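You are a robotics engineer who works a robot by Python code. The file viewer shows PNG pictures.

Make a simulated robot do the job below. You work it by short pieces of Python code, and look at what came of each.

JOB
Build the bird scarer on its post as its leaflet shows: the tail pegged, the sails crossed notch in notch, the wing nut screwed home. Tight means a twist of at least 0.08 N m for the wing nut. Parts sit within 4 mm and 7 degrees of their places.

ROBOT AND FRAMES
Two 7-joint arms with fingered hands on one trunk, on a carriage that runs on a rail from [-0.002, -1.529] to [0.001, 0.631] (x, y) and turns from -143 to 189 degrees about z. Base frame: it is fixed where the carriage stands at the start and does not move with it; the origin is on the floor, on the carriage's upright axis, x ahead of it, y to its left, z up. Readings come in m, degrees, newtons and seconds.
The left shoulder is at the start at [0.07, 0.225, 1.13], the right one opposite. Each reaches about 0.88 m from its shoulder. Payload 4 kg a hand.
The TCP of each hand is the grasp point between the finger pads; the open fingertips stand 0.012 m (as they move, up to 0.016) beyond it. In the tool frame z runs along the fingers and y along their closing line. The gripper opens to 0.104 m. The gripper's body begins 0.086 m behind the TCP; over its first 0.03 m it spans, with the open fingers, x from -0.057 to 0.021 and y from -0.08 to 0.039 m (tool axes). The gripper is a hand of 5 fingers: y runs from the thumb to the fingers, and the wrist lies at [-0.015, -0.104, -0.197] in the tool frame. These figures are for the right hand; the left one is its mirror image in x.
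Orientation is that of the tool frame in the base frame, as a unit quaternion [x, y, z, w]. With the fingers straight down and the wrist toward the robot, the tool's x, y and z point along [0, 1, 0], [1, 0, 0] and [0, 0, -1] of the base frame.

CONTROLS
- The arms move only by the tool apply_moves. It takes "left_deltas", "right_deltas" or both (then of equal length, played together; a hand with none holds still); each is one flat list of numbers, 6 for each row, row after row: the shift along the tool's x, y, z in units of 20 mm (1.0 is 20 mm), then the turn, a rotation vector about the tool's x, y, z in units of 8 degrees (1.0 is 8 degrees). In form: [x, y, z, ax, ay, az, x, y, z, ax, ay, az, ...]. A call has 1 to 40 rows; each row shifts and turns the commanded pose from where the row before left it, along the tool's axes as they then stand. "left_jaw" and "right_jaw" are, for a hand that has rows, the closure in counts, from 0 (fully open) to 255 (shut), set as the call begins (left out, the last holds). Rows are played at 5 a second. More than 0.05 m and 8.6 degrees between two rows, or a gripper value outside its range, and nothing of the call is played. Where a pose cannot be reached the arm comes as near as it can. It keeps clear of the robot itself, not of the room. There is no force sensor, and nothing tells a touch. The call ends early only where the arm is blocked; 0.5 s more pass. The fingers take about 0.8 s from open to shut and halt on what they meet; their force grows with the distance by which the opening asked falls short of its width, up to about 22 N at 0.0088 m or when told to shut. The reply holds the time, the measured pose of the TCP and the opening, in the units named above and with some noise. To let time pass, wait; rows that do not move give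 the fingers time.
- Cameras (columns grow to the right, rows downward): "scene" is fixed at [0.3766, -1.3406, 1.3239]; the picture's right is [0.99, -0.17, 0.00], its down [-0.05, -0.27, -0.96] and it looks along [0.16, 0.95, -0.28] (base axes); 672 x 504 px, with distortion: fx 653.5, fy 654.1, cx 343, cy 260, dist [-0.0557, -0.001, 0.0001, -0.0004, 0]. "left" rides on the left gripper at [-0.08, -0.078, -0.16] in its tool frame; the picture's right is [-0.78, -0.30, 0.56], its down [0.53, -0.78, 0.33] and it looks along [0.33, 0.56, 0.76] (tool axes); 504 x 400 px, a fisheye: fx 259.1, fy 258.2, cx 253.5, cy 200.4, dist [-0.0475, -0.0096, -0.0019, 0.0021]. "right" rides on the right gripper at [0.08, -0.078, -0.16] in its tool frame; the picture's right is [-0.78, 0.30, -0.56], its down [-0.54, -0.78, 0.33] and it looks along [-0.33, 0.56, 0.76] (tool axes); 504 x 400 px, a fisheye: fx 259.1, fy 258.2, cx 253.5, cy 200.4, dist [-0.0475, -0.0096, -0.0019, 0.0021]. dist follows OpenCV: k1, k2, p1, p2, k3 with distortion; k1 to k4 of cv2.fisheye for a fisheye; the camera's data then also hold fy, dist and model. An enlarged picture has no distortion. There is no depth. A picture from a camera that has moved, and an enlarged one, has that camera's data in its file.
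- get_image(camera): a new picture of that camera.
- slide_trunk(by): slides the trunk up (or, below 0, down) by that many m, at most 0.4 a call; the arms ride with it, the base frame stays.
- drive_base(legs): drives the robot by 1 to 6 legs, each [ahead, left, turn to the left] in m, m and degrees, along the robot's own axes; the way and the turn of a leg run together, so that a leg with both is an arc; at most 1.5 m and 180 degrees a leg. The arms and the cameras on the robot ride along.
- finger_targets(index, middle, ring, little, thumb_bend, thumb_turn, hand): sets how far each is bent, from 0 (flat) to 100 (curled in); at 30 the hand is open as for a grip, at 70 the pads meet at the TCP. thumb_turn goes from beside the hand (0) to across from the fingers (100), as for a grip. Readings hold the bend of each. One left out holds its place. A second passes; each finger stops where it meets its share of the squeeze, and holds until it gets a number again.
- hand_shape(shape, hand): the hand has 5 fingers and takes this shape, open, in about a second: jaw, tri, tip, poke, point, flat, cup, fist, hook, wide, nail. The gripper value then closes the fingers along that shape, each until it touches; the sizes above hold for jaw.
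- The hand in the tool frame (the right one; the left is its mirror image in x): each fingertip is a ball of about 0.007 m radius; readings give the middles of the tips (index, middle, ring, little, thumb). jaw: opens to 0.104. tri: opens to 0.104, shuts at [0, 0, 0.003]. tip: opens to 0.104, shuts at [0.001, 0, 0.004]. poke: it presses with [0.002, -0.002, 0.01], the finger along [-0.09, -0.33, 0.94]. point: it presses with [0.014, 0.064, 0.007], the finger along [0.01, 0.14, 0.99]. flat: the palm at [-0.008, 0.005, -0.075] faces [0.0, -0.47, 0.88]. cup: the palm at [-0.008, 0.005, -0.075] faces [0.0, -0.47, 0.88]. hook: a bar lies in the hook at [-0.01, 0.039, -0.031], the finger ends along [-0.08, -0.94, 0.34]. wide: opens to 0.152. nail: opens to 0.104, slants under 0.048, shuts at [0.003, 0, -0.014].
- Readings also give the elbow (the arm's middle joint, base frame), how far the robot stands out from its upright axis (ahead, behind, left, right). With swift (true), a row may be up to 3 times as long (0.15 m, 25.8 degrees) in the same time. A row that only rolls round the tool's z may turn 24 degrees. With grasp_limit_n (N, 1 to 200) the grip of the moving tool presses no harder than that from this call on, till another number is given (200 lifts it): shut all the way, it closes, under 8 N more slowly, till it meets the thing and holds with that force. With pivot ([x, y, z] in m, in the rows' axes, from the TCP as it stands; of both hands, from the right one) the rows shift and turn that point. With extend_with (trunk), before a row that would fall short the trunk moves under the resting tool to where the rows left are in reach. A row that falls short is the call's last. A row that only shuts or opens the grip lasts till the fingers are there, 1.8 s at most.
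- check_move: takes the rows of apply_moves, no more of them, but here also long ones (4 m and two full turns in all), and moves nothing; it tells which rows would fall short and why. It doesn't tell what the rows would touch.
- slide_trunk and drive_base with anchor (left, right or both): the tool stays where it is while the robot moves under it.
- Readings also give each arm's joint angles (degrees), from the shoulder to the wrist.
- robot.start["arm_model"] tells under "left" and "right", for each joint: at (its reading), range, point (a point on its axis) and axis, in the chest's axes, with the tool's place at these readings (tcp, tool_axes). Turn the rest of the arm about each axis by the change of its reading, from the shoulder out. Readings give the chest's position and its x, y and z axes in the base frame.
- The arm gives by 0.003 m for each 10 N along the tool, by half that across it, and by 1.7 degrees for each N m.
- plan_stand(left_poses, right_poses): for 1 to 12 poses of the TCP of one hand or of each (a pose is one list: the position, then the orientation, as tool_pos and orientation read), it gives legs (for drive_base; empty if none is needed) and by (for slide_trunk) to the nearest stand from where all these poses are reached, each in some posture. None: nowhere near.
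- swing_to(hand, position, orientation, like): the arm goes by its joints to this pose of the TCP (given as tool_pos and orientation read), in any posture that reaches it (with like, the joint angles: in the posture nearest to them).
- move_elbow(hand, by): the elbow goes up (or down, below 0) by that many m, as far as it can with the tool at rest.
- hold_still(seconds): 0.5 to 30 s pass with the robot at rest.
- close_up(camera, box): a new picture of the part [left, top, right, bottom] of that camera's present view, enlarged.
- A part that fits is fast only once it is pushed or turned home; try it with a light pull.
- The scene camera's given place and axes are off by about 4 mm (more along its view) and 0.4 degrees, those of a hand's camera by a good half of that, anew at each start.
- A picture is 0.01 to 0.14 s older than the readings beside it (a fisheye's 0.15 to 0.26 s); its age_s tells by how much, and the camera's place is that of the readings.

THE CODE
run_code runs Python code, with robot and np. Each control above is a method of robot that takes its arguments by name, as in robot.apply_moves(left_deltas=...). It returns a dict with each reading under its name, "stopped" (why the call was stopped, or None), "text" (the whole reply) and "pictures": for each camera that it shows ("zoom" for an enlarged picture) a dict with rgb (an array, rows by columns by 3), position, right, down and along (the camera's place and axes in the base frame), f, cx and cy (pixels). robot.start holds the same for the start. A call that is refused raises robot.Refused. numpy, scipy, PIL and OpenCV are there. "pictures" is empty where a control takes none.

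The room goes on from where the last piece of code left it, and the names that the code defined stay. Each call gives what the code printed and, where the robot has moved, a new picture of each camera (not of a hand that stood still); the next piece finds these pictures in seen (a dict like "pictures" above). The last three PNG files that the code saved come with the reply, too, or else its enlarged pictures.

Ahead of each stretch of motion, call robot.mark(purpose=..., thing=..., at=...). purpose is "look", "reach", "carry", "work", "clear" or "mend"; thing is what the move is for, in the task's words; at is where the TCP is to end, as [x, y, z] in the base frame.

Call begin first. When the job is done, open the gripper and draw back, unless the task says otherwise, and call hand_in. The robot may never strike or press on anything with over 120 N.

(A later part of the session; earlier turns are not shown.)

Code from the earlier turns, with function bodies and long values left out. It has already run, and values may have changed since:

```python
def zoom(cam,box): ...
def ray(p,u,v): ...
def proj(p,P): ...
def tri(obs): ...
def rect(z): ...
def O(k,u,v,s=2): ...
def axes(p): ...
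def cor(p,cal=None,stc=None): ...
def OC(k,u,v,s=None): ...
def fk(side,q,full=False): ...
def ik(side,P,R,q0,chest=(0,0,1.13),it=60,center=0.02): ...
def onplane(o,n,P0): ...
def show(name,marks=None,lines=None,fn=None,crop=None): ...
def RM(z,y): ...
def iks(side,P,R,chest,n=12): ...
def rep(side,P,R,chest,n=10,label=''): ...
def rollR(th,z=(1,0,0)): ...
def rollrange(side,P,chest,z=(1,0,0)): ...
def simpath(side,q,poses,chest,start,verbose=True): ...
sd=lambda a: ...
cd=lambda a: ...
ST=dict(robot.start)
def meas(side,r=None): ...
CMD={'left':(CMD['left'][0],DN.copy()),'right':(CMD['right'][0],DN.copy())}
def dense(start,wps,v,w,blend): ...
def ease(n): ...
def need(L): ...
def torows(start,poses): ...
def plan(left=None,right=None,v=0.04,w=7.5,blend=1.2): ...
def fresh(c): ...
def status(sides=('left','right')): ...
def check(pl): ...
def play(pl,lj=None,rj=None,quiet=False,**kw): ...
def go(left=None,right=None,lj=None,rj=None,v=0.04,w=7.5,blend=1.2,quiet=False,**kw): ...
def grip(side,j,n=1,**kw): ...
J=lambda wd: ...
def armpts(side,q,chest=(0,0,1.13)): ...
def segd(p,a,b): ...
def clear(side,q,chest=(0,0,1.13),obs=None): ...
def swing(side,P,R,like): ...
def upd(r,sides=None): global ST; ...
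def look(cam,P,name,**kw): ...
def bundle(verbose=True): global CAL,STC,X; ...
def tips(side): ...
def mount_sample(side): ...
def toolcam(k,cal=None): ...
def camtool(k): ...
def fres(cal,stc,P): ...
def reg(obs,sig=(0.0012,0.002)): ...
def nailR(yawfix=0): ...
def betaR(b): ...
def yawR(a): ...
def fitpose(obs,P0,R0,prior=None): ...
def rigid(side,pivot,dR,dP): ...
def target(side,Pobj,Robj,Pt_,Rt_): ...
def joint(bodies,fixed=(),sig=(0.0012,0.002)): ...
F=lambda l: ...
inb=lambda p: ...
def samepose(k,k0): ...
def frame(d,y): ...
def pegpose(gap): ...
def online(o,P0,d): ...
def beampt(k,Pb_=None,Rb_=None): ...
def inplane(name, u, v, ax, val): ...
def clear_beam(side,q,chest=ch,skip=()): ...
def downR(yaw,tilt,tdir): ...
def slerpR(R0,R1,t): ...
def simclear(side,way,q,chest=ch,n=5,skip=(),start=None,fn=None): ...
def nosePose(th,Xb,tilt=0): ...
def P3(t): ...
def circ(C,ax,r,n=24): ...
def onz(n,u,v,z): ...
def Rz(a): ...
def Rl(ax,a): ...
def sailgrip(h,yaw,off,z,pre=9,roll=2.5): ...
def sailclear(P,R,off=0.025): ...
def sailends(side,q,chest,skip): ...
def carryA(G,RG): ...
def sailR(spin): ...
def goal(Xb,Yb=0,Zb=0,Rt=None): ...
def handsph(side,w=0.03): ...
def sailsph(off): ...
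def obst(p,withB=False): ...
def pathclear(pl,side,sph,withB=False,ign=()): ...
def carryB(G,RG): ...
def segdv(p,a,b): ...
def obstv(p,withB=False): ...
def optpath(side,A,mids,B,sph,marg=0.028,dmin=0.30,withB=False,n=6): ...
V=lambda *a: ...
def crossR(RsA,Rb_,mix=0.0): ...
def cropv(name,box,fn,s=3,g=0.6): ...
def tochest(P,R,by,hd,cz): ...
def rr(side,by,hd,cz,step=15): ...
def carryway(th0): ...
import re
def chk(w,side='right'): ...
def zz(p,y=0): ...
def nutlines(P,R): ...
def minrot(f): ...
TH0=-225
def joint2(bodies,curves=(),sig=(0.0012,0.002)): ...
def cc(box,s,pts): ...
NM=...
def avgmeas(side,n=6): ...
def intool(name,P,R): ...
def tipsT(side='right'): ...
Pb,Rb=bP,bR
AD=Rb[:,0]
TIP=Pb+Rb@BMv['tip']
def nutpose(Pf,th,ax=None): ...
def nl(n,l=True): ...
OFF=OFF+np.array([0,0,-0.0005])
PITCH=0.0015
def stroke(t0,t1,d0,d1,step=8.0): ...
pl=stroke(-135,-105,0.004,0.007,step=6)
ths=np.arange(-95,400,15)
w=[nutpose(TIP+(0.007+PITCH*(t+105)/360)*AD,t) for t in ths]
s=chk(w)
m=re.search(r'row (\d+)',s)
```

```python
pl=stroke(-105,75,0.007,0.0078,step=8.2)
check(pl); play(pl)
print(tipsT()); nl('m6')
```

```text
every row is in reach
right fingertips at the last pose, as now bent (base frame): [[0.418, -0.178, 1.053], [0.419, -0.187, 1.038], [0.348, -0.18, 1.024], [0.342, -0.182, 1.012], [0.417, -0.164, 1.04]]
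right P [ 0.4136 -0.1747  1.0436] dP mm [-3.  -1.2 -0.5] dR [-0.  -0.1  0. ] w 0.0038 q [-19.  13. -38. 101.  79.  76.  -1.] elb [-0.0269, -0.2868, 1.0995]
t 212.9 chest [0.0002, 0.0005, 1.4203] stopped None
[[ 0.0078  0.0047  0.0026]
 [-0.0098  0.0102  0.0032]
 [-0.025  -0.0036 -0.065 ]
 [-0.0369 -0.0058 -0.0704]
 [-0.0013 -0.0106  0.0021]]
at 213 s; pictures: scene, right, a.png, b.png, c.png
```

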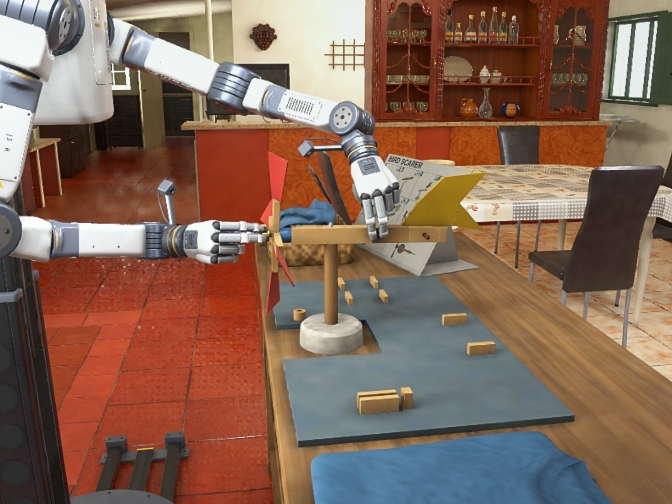

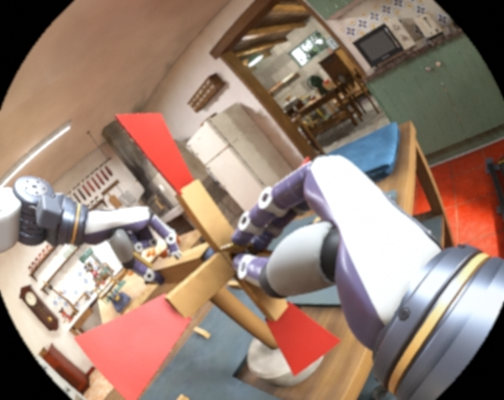

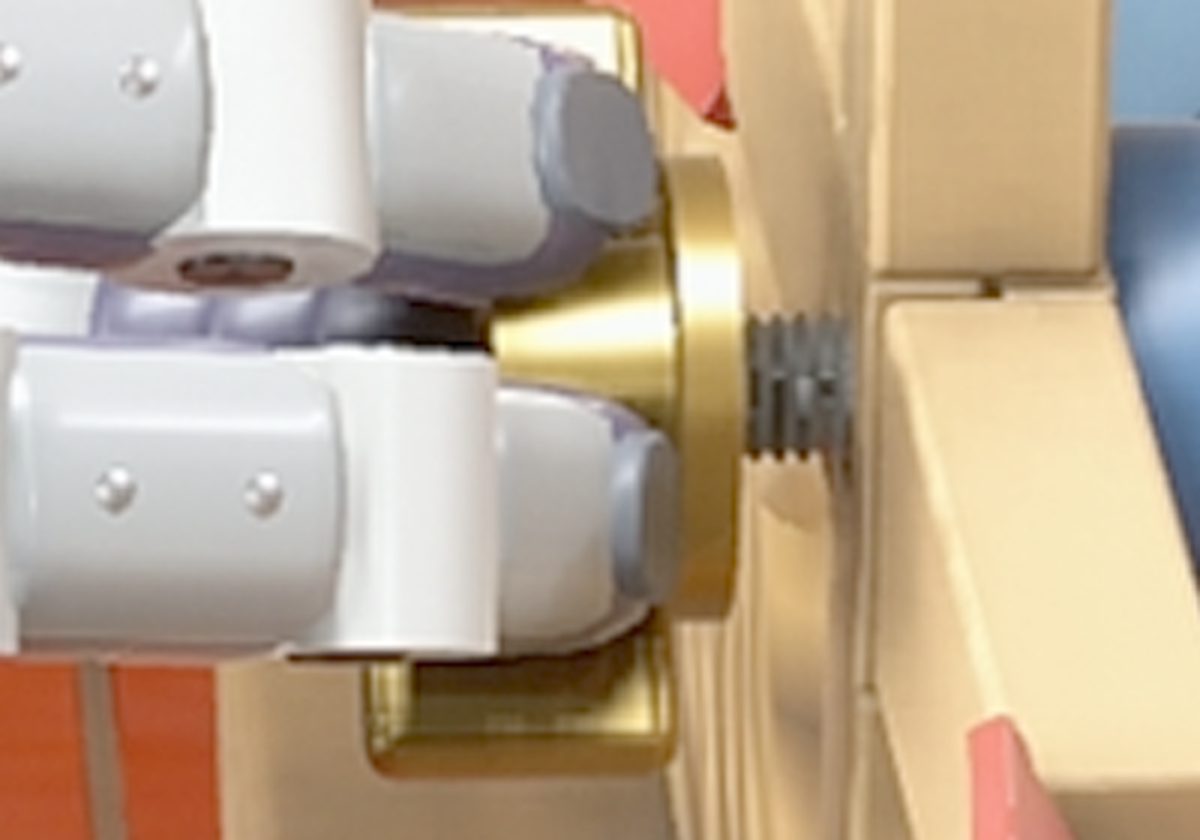

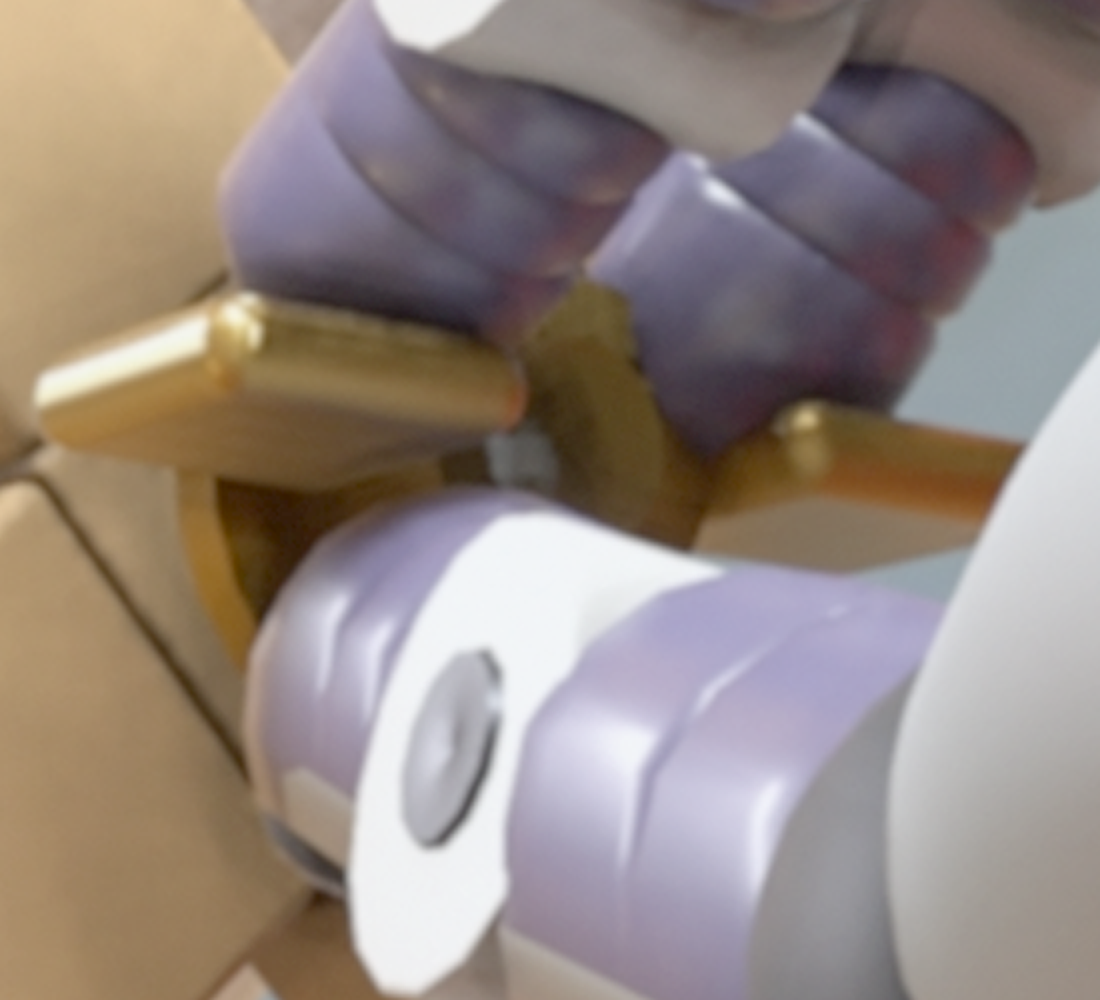

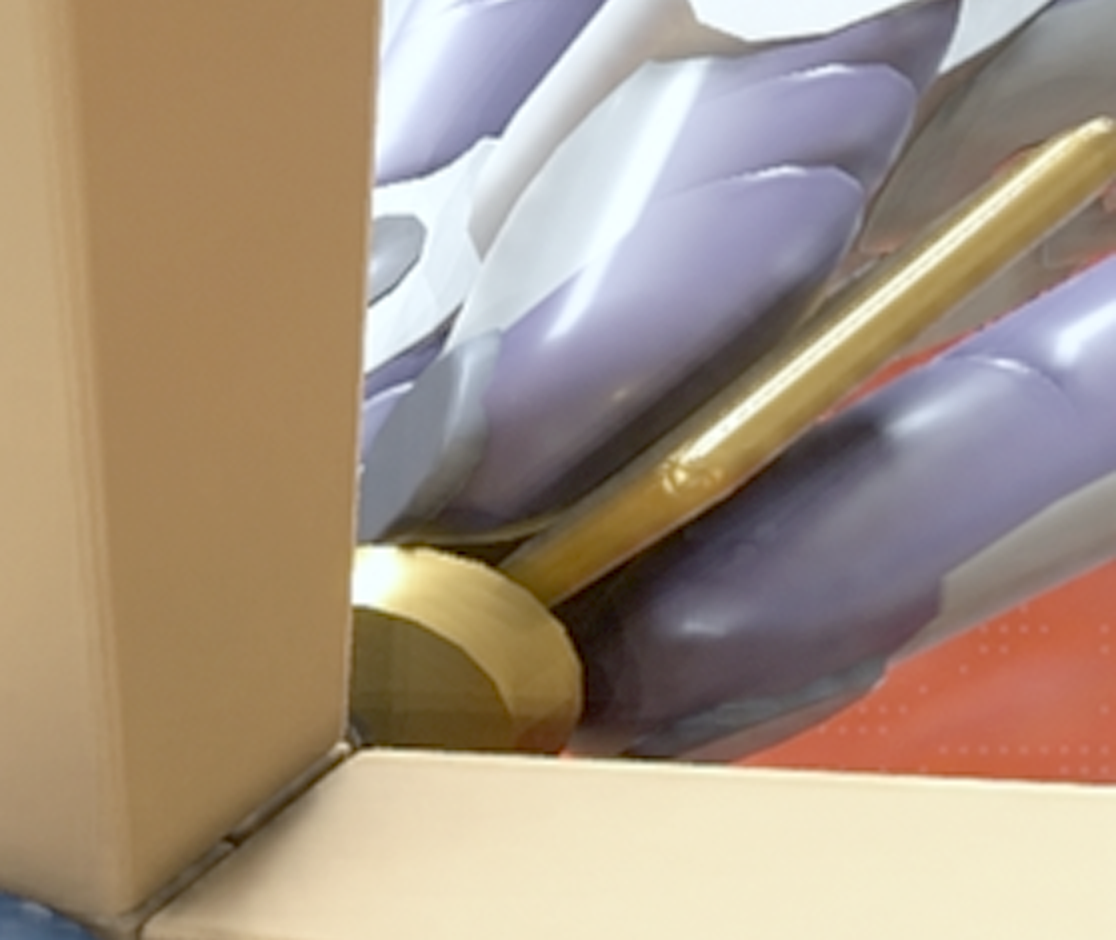

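```python
pl=stroke(75,105,0.0078,0.0042,step=8.2)
check(pl); play(pl)
print(tipsT()); nl('m7')
```

```text
every row is in reach
right fingertips at the last pose, as now bent (base frame): [[0.415, -0.183, 1.05], [0.415, -0.183, 1.032], [0.344, -0.169, 1.025], [0.338, -0.166, 1.015], [0.413, -0.165, 1.046]]
right P [ 0.4097 -0.1762  1.0438] dP mm [-3.4 -1.2 -0.2] dR [ 0.1 -0.1  0.2] w 0.0043 q [-21.  14. -39. 112.  99.  74.   9.] elb [-0.0344, -0.2916, 1.1019]
t 214.5 chest [0.0001, 0.0002, 1.4205] stopped None
[[ 0.0078  0.0047  0.0026]
 [-0.0096  0.0098  0.004 ]
 [-0.025  -0.0036 -0.065 ]
 [-0.0374 -0.006  -0.0703]
 [-0.0001 -0.0078  0.002 ]]
at 214 s; pictures: scene, right, a.png, b.png, c.png
```

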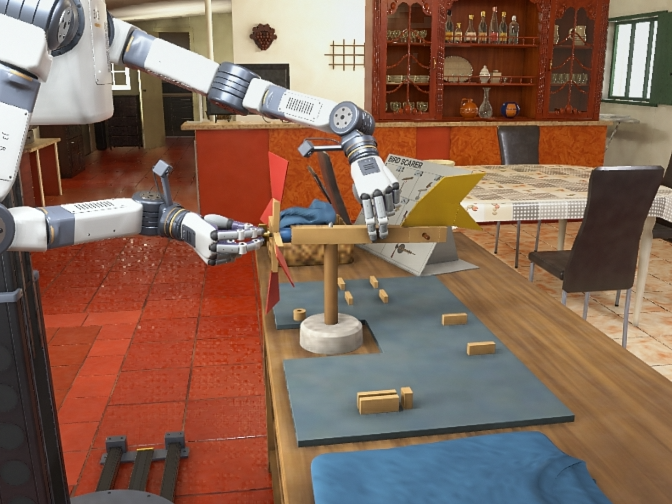

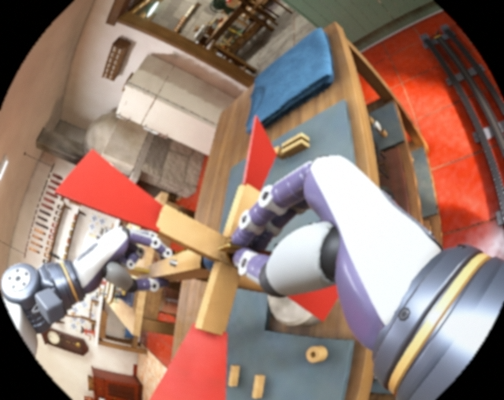

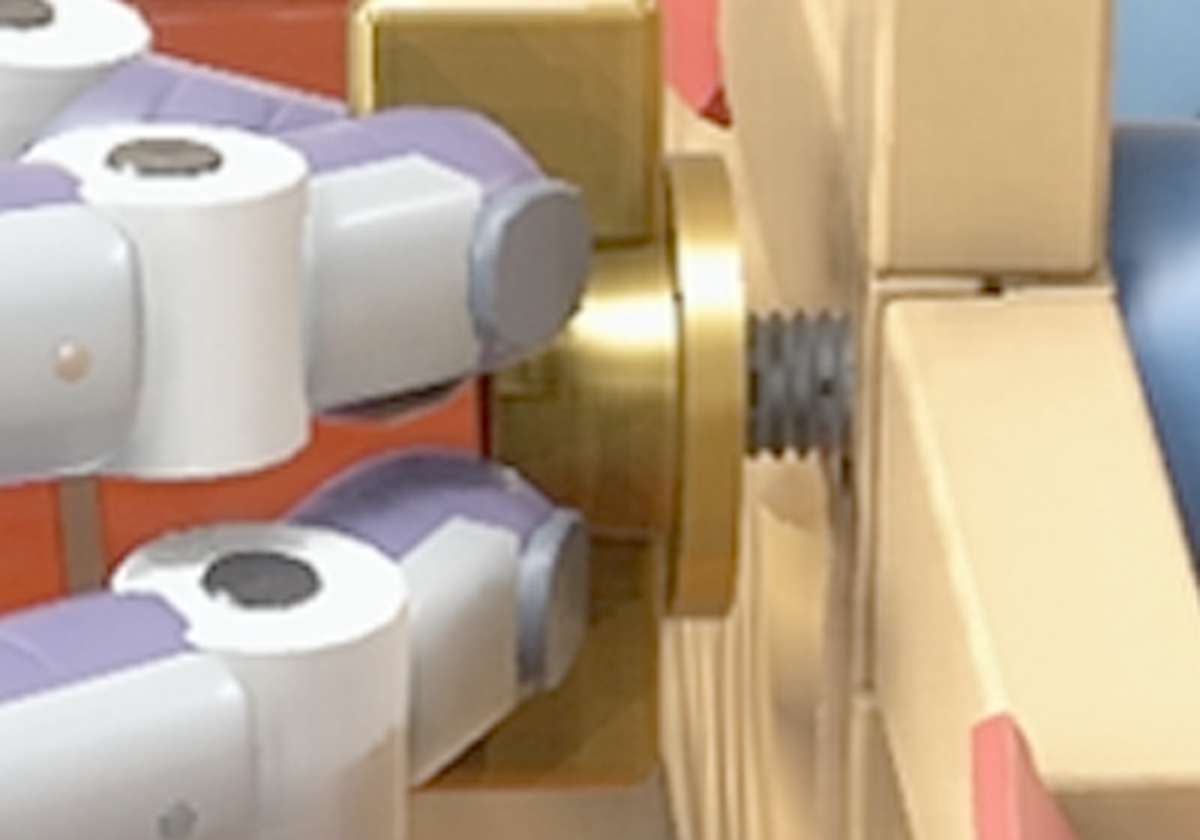

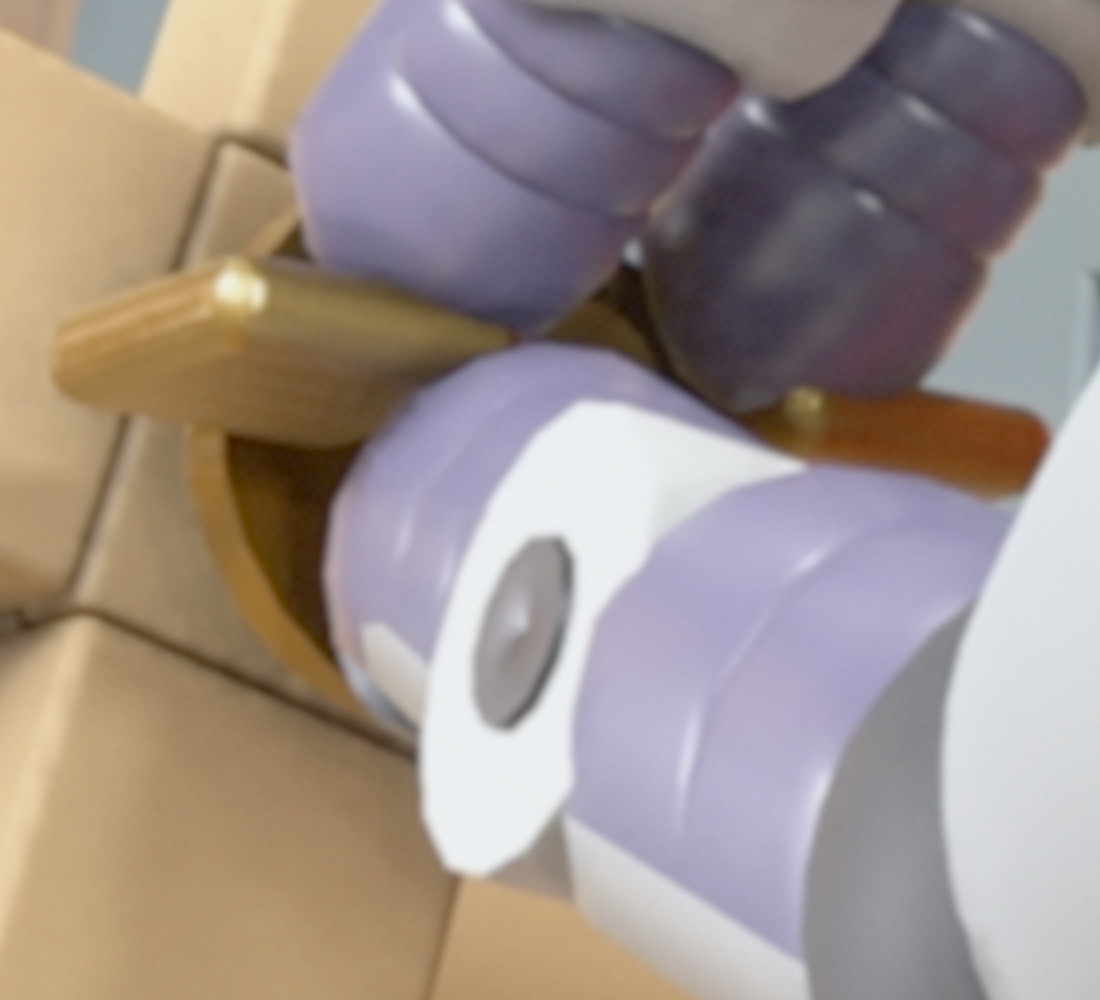

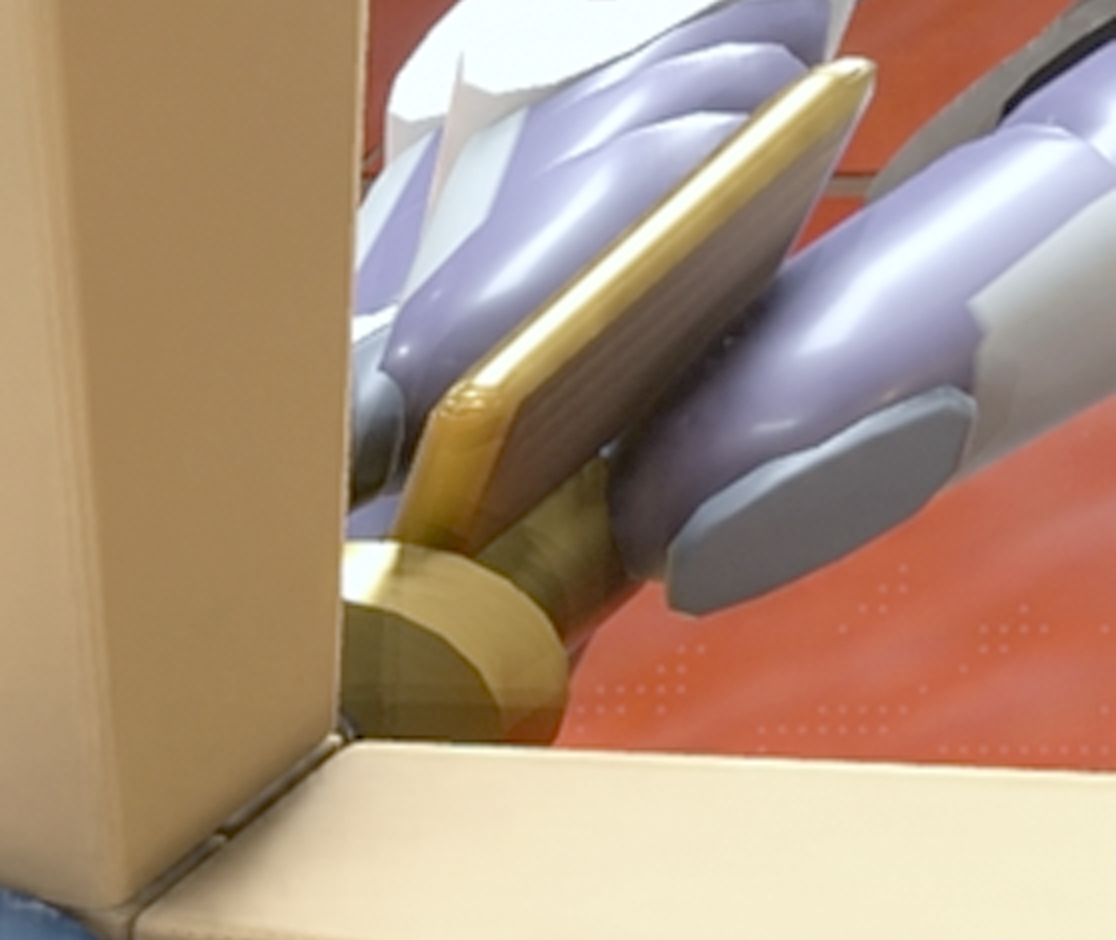

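```python
def ephi(ph): return Rb[:,1]*cd(ph)+Rb[:,2]*sd(ph)
BALL=np.array([0.0026,0.0003,0.0034]); RC=rollR(90,AD)
def crank(ph,d,r=0.018):   # ball centre at axial position d (from the axle tip)
    return (TIP-OFF+d*AD+r*ephi(ph)-RC@BALL,RC)
P0,R0=CMD['right']
g=crank(185,-0.033)
robot.mark(purpose="clear",thing="wing nut",at=g[0].tolist())
pl={'right':[(P0,R0),(P0-0.002*AD,R0)]+[(P0-0.010*AD,slerpR(R0,RC,0.15)),((P0-0.020*AD)*0.7+g[0]*0.3,slerpR(R0,RC,0.5)),((P0-0.026*AD)*0.25+g[0]*0.75,slerpR(R0,RC,0.85)),g]}
check(pl)
print(chk([crank(p,-0.007) for p in range(185,185+720,45)]))
play(pl,rj=J(0.03))
robot.mark(purpose="reach",thing="wing nut",at=crank(200,-0.007)[0].tolist())
r=robot.hand_shape(shape='poke',hand='right'); upd(r); print(r['stopped'])
print(tipsT(),ST['right_bend'])
look('right',TIP-0.01*AD,'k1',mag=3); look('scene',TIP-0.02*AD,'k1s',mag=6)
```

```text
every row is in reach
right fingertips at the last pose, as now bent (base frame): [[0.389, -0.198, 1.046], [0.39, -0.203, 1.029], [0.319, -0.193, 1.016], [0.314, -0.191, 1.004], [0.387, -0.186, 1.039]]
every row is in reach
right P [ 0.3872 -0.1957  1.039 ] dP mm [-0.4 -2.9  0.5] dR [0.2 0.1 0.2] w 0.0318 q [-22.  17. -40. 107.  88.  77.   9.] elb [-0.0399, -0.3112, 1.1076]
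t 217.0 chest [0.0003, 0.0002, 1.4205] stopped None
None
[[ 0.0014  0.004   0.0043]
 [-0.0085 -0.0032 -0.0426]
 [-0.0256 -0.0061 -0.0487]
 [-0.0377 -0.0093 -0.0568]
 [ 0.0106  0.0005 -0.0369]] [69.0, 90.0, 91.0, 93.0, 100.0, 94.0]
at 219 s; pictures: scene, right, k1.png, k1s.png
```

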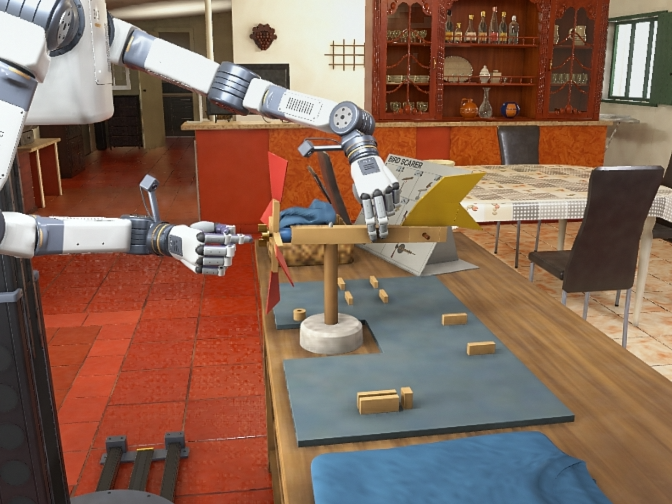

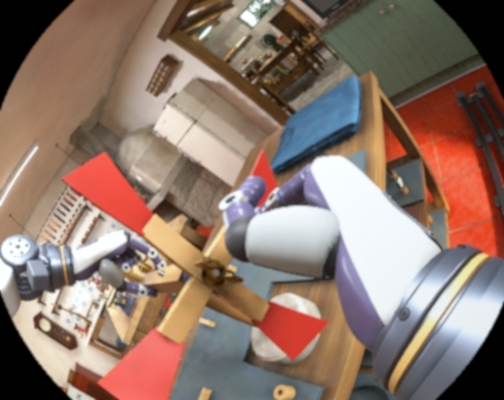

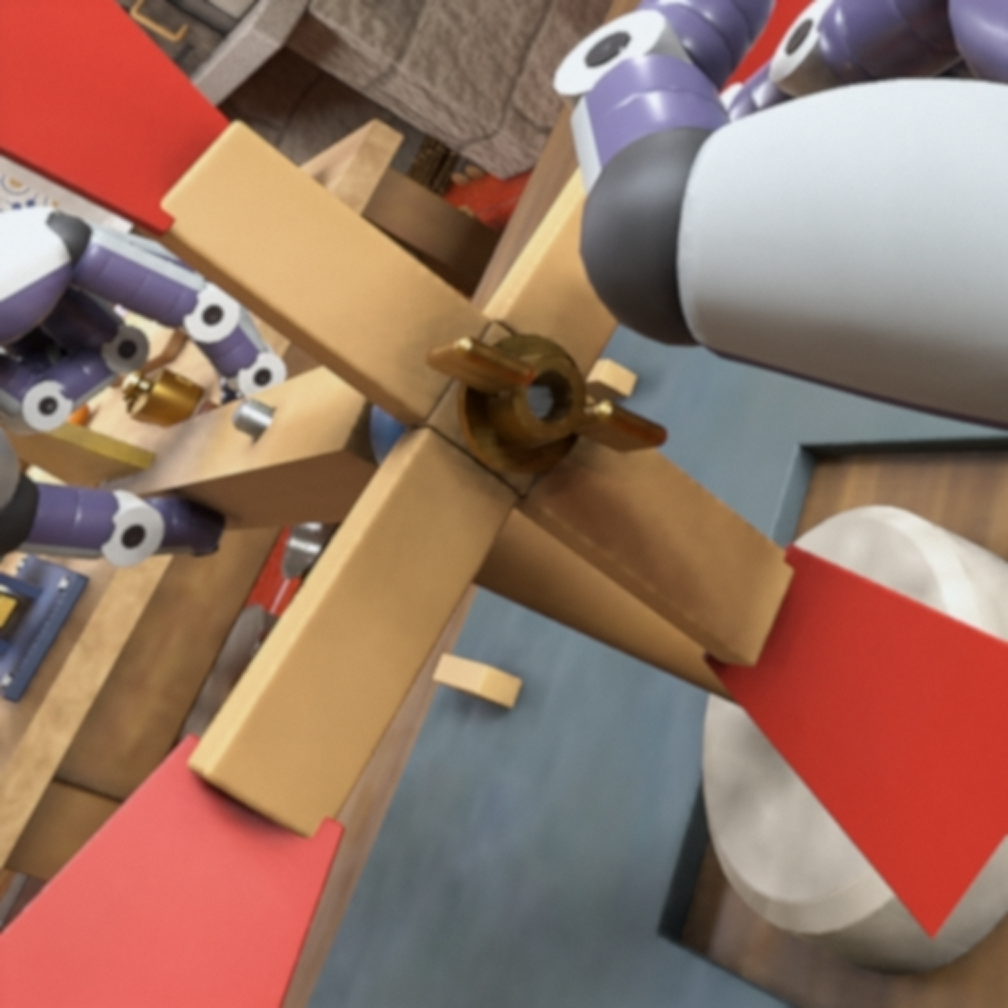

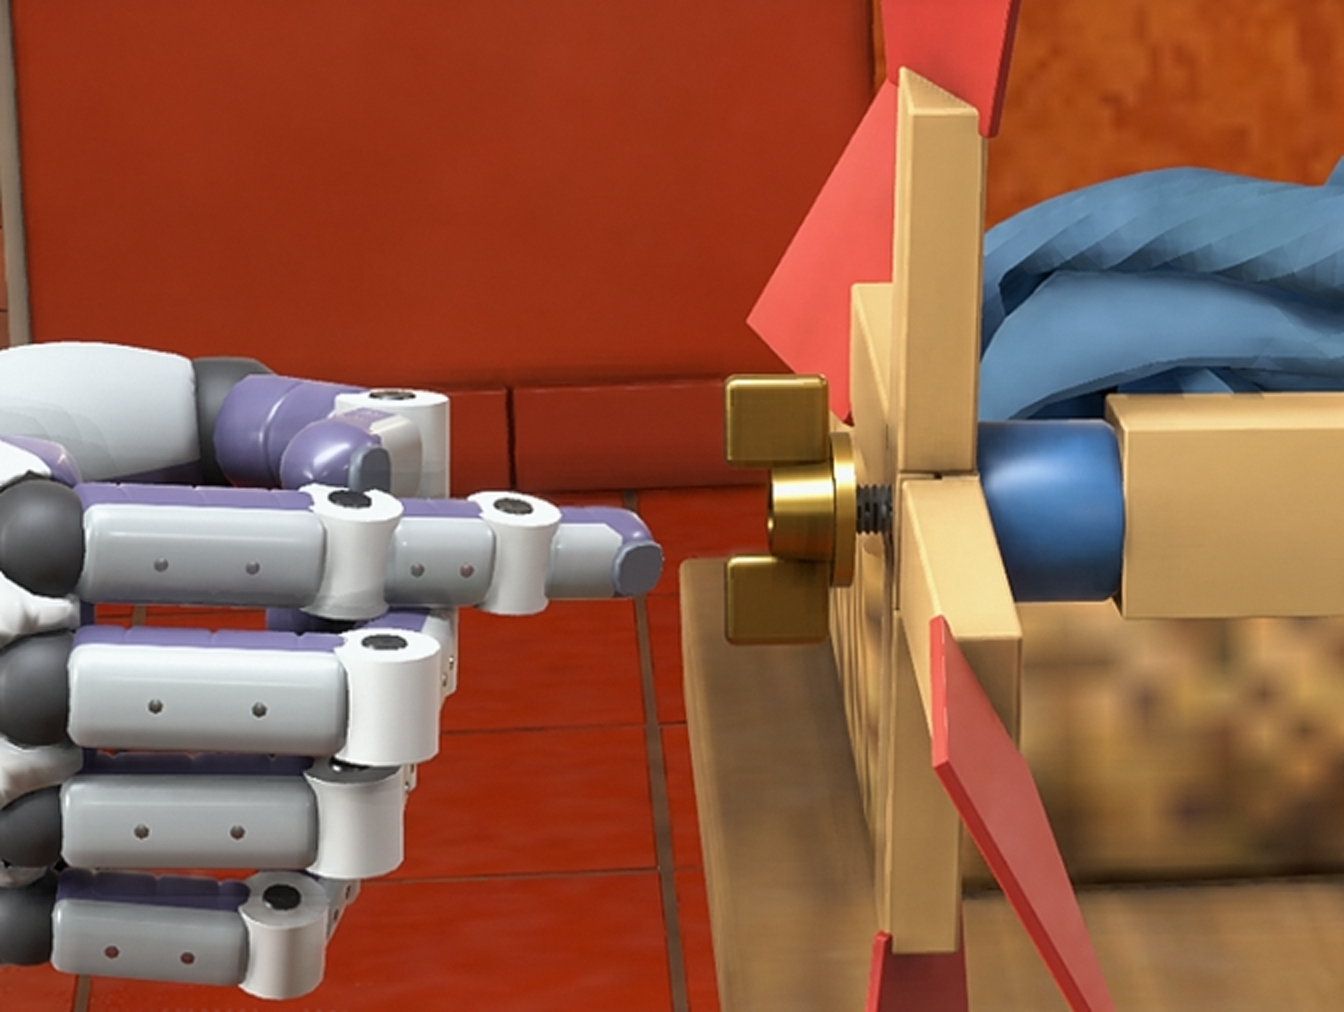

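```python
def nutR(ph):  # nut frame: z toward the hand, x along a wing
    x=ephi(ph); z=-AD; return np.c_[x,np.cross(z,x),z]
on=[('k1',548,393,NM['hub']),('k1',468,349,NM['o1']),('k1',528,377,NM['i1']),('k1',432,359,NM['b1']),('k1',607,408,NM['i2']),('k1',662,434,NM['o2']),
    ('k1s',771,509,NM['hub']),('k1s',730,380,NM['o1']),('k1s',822,379,NM['b1']),('k1s',729,638,NM['o2']),('k1s',821,640,NM['b2']),('k1s',849,509,(0,0,0))]
((kP,kR),)=joint2([(on,TIP+0.0063*AD,nutR(80),[0.003,0.0007,0.003,1,0.01,0.01])])
print('nut in beam',Rb.T@(kP-TIP),'phi',np.degrees(np.arctan2(kR[:,0]@Rb[:,2],kR[:,0]@Rb[:,1])))
Pc,Rc=CMD['right']
print('by camera',intool('k1',kP,kR)[0]+[-0.0015,-0.0005,0.0005],'by command',Rc.T@(TIP+0.0063*AD-OFF-Pc))
show('k1s',marks=[Pc+OFF+Rc@tipsT()[0]],lines=[circ(Pc+OFF+Rc@tipsT()[0],(0,0.97,-0.24),0.007,25)],crop=(450,350,950,700),fn='a.png')
```

```text
res 0 k1 (548, 393) [5.3 3.2]
   res 0 k1 (468, 349) [-3.5 -1.5]
   res 0 k1s (771, 509) [-5.4  0.5]
   res 0 k1s (822, 379) [ 0.2 -3.9]
pose [ 0.4302 -0.1728  1.0392] [ -1.14 -87.65   5.55]
   right108 [ 1.   0.4 -5.1] [-0.05  0.04 -0.01]
nut in beam [ 0.0063 -0.0002 -0.0003] phi 86.09297633380818
by camera [ 0.     -0.0159  0.0474] by command [ 0.0041 -0.0176  0.0427]
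at 219 s; pictures: a.png
```

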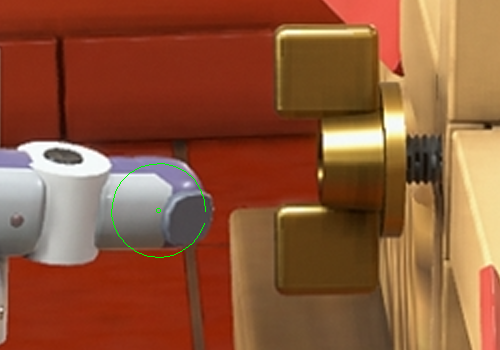

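```python
OFF=np.array([0.0006,0.0006,-0.0001]); BALL=np.array([0.0014,0.004,0.0043])
def circle(p0,p1,d0,d1,step=20,start=True):
    n=int(np.ceil((p1-p0)/step))+1
    return [crank(p0+(p1-p0)*s,d0+(d1-d0)*s) for s in ease(n)]
rows=[crank(186,-0.027,0.0195),crank(190,-0.018,0.0185),crank(198,-0.011),crank(210,-0.0085)]+circle(210,238+360,-0.0085,-0.0072)[1:]
robot.mark(purpose="work",thing="wing nut",at=rows[-1][0].tolist())
pl={'right':rows}; check(pl); play(pl)
print(tipsT()[0])
def ns(n):
    look('scene',TIP-0.004*AD,n+'s',mag=6,sv=False); cropv(n+'s',(450,330,950,700),'a.png',s=3); look('right',TIP,n,mag=3)
ns('k2')
```

```text
every row is in reach
right fingertips at the last pose, as now bent (base frame): [[0.414, -0.184, 1.026], [0.367, -0.179, 1.016], [0.359, -0.175, 1.001], [0.351, -0.174, 0.988], [0.373, -0.182, 1.036]]
right P [ 0.4076 -0.1823  1.0238] dP mm [-3.8 -2.7  0.1] dR [0.2 0.1 0. ] w 0.0003 q [-18.  14. -40. 102.  88.  77.  10.] elb [-0.0226, -0.2964, 1.0973]
t 224.8 chest [0.0, -0.0005, 1.4201] stopped None
[0.0022 0.0025 0.0023]
at 225 s; pictures: scene, right, a.png, k2.png
```

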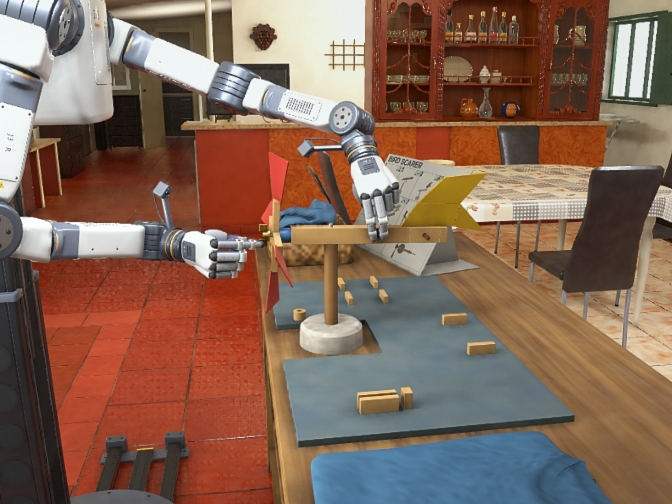

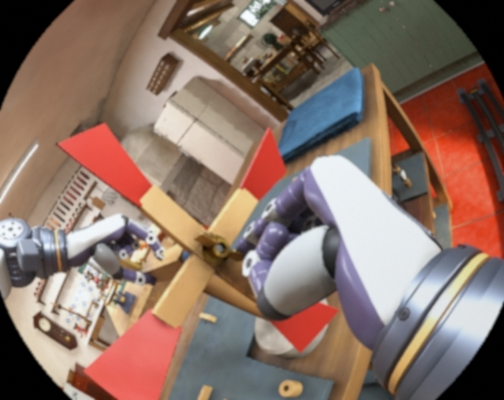

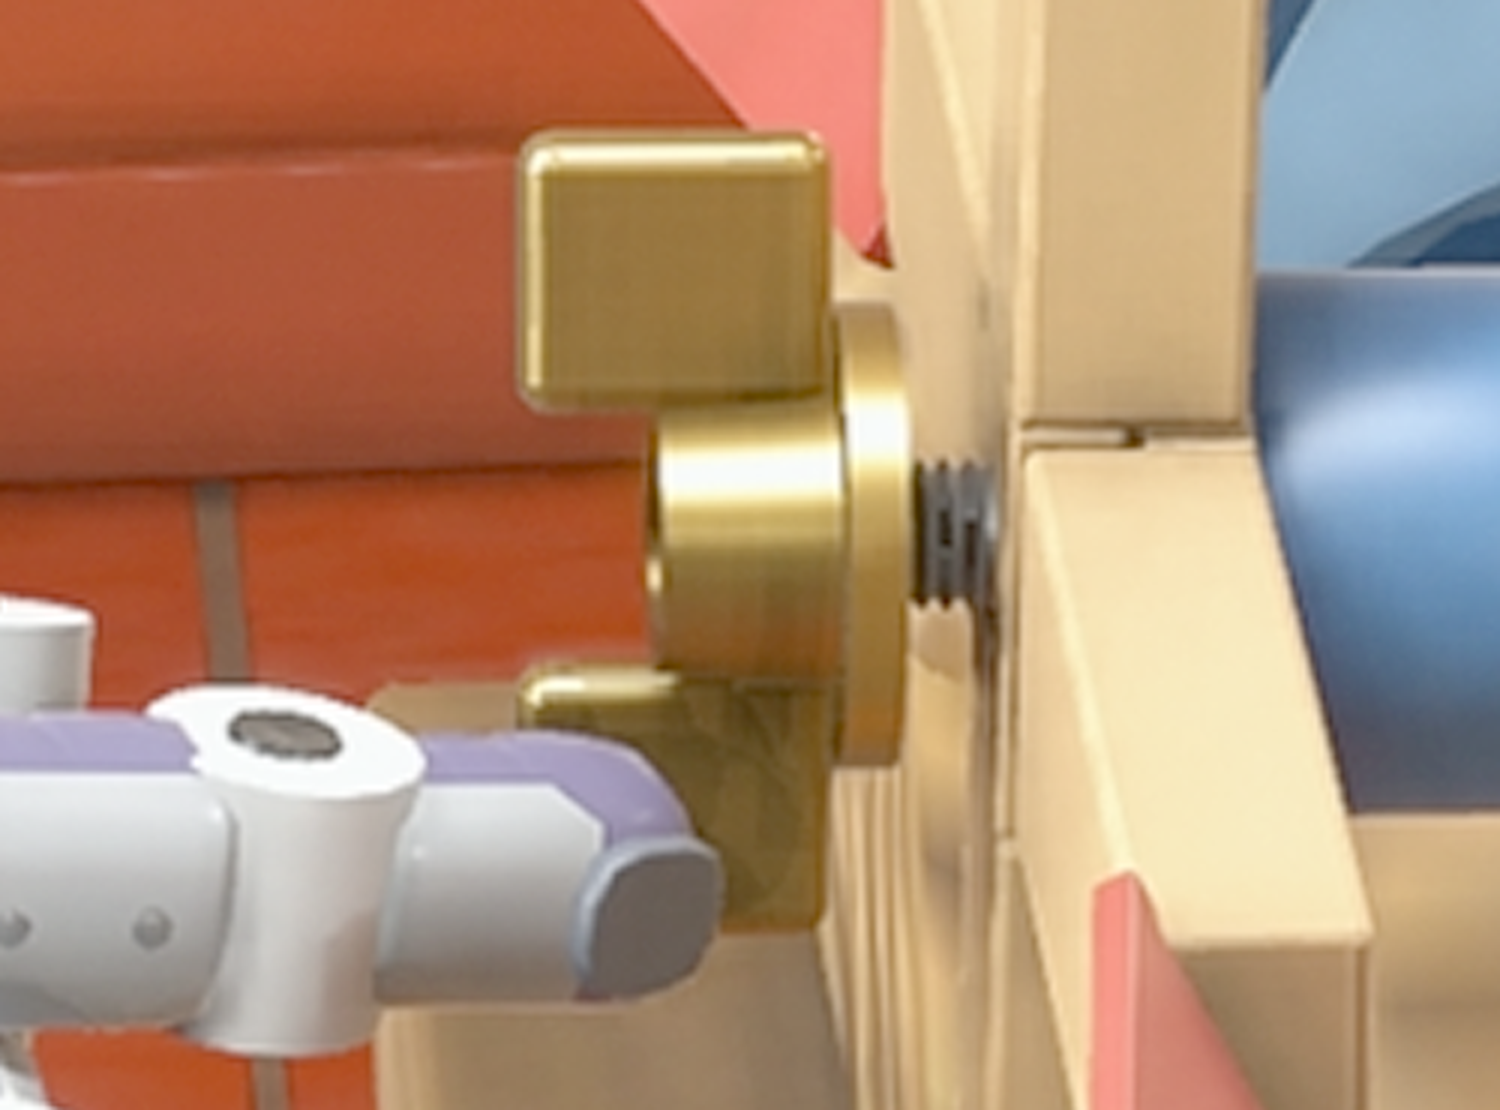

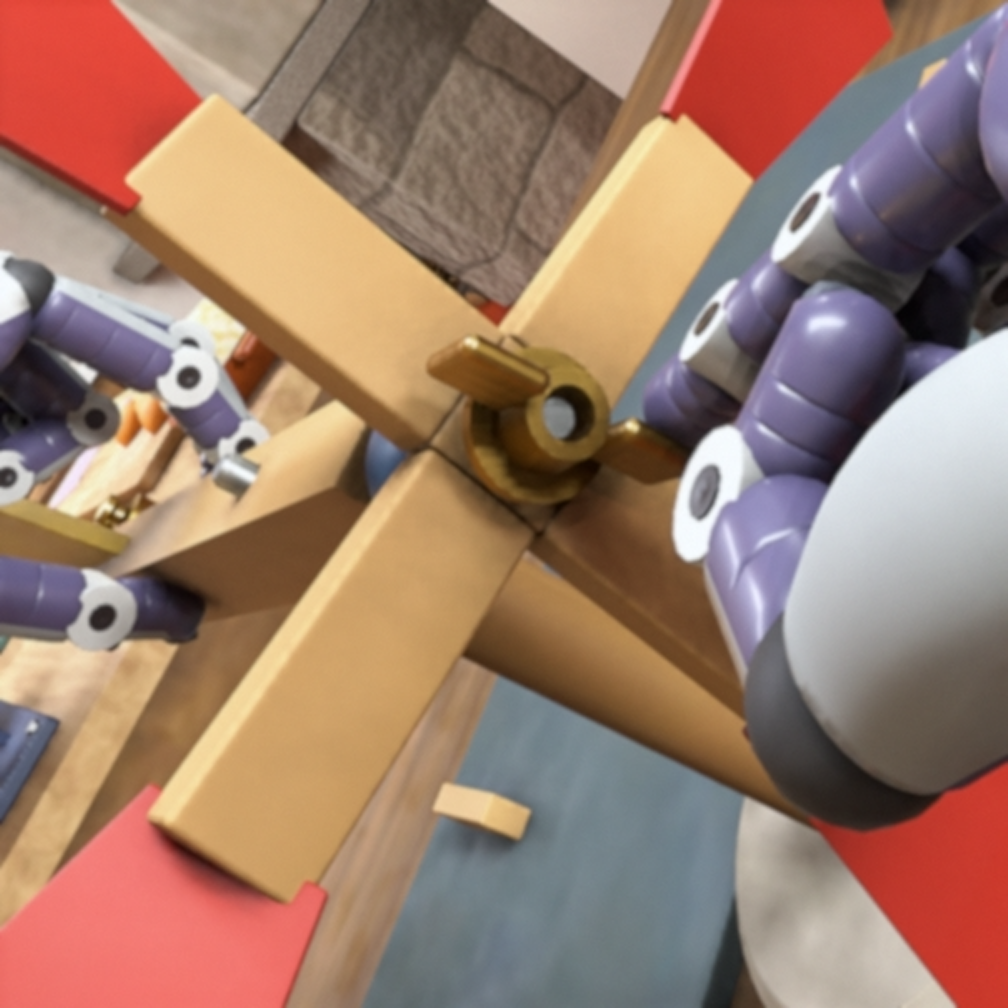

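```python
BALL=np.array([0.002,0.003,0.003])
def circle(p0,p1,d0,d1,step=20,r=0.0183):
    n=int(np.ceil((p1-p0)/step))+1
    return [crank(p0+(p1-p0)*s,d0+(d1-d0)*s,r) for s in ease(n)]
PH=238+360
rows=circle(PH,PH+900,-0.0075,-0.0044,step=24); PH+=900; print(len(rows))
robot.mark(purpose="work",thing="wing nut",at=rows[-1][0].tolist())
pl={'right':rows}; check(pl); play(pl)
print(tipsT()[0]); ns('k3')
```

```text
39
every row is in reach
right fingertips at the last pose, as now bent (base frame): [[0.418, -0.164, 1.055], [0.367, -0.16, 1.046], [0.359, -0.157, 1.031], [0.352, -0.155, 1.019], [0.374, -0.16, 1.061]]
right P [ 0.415  -0.1597  1.0537] dP mm [-0.8  1.3  0.1] dR [0.1 0.1 0.1] w 0.0003 q [-18.  12. -41. 106.  88.  77.   4.] elb [-0.0191, -0.2829, 1.0929]
t 233.9 chest [-0.0007, 0.0015, 1.4201] stopped None
[0.0015 0.0035 0.0052]
at 234 s; pictures: scene, right, a.png, k3.png
```

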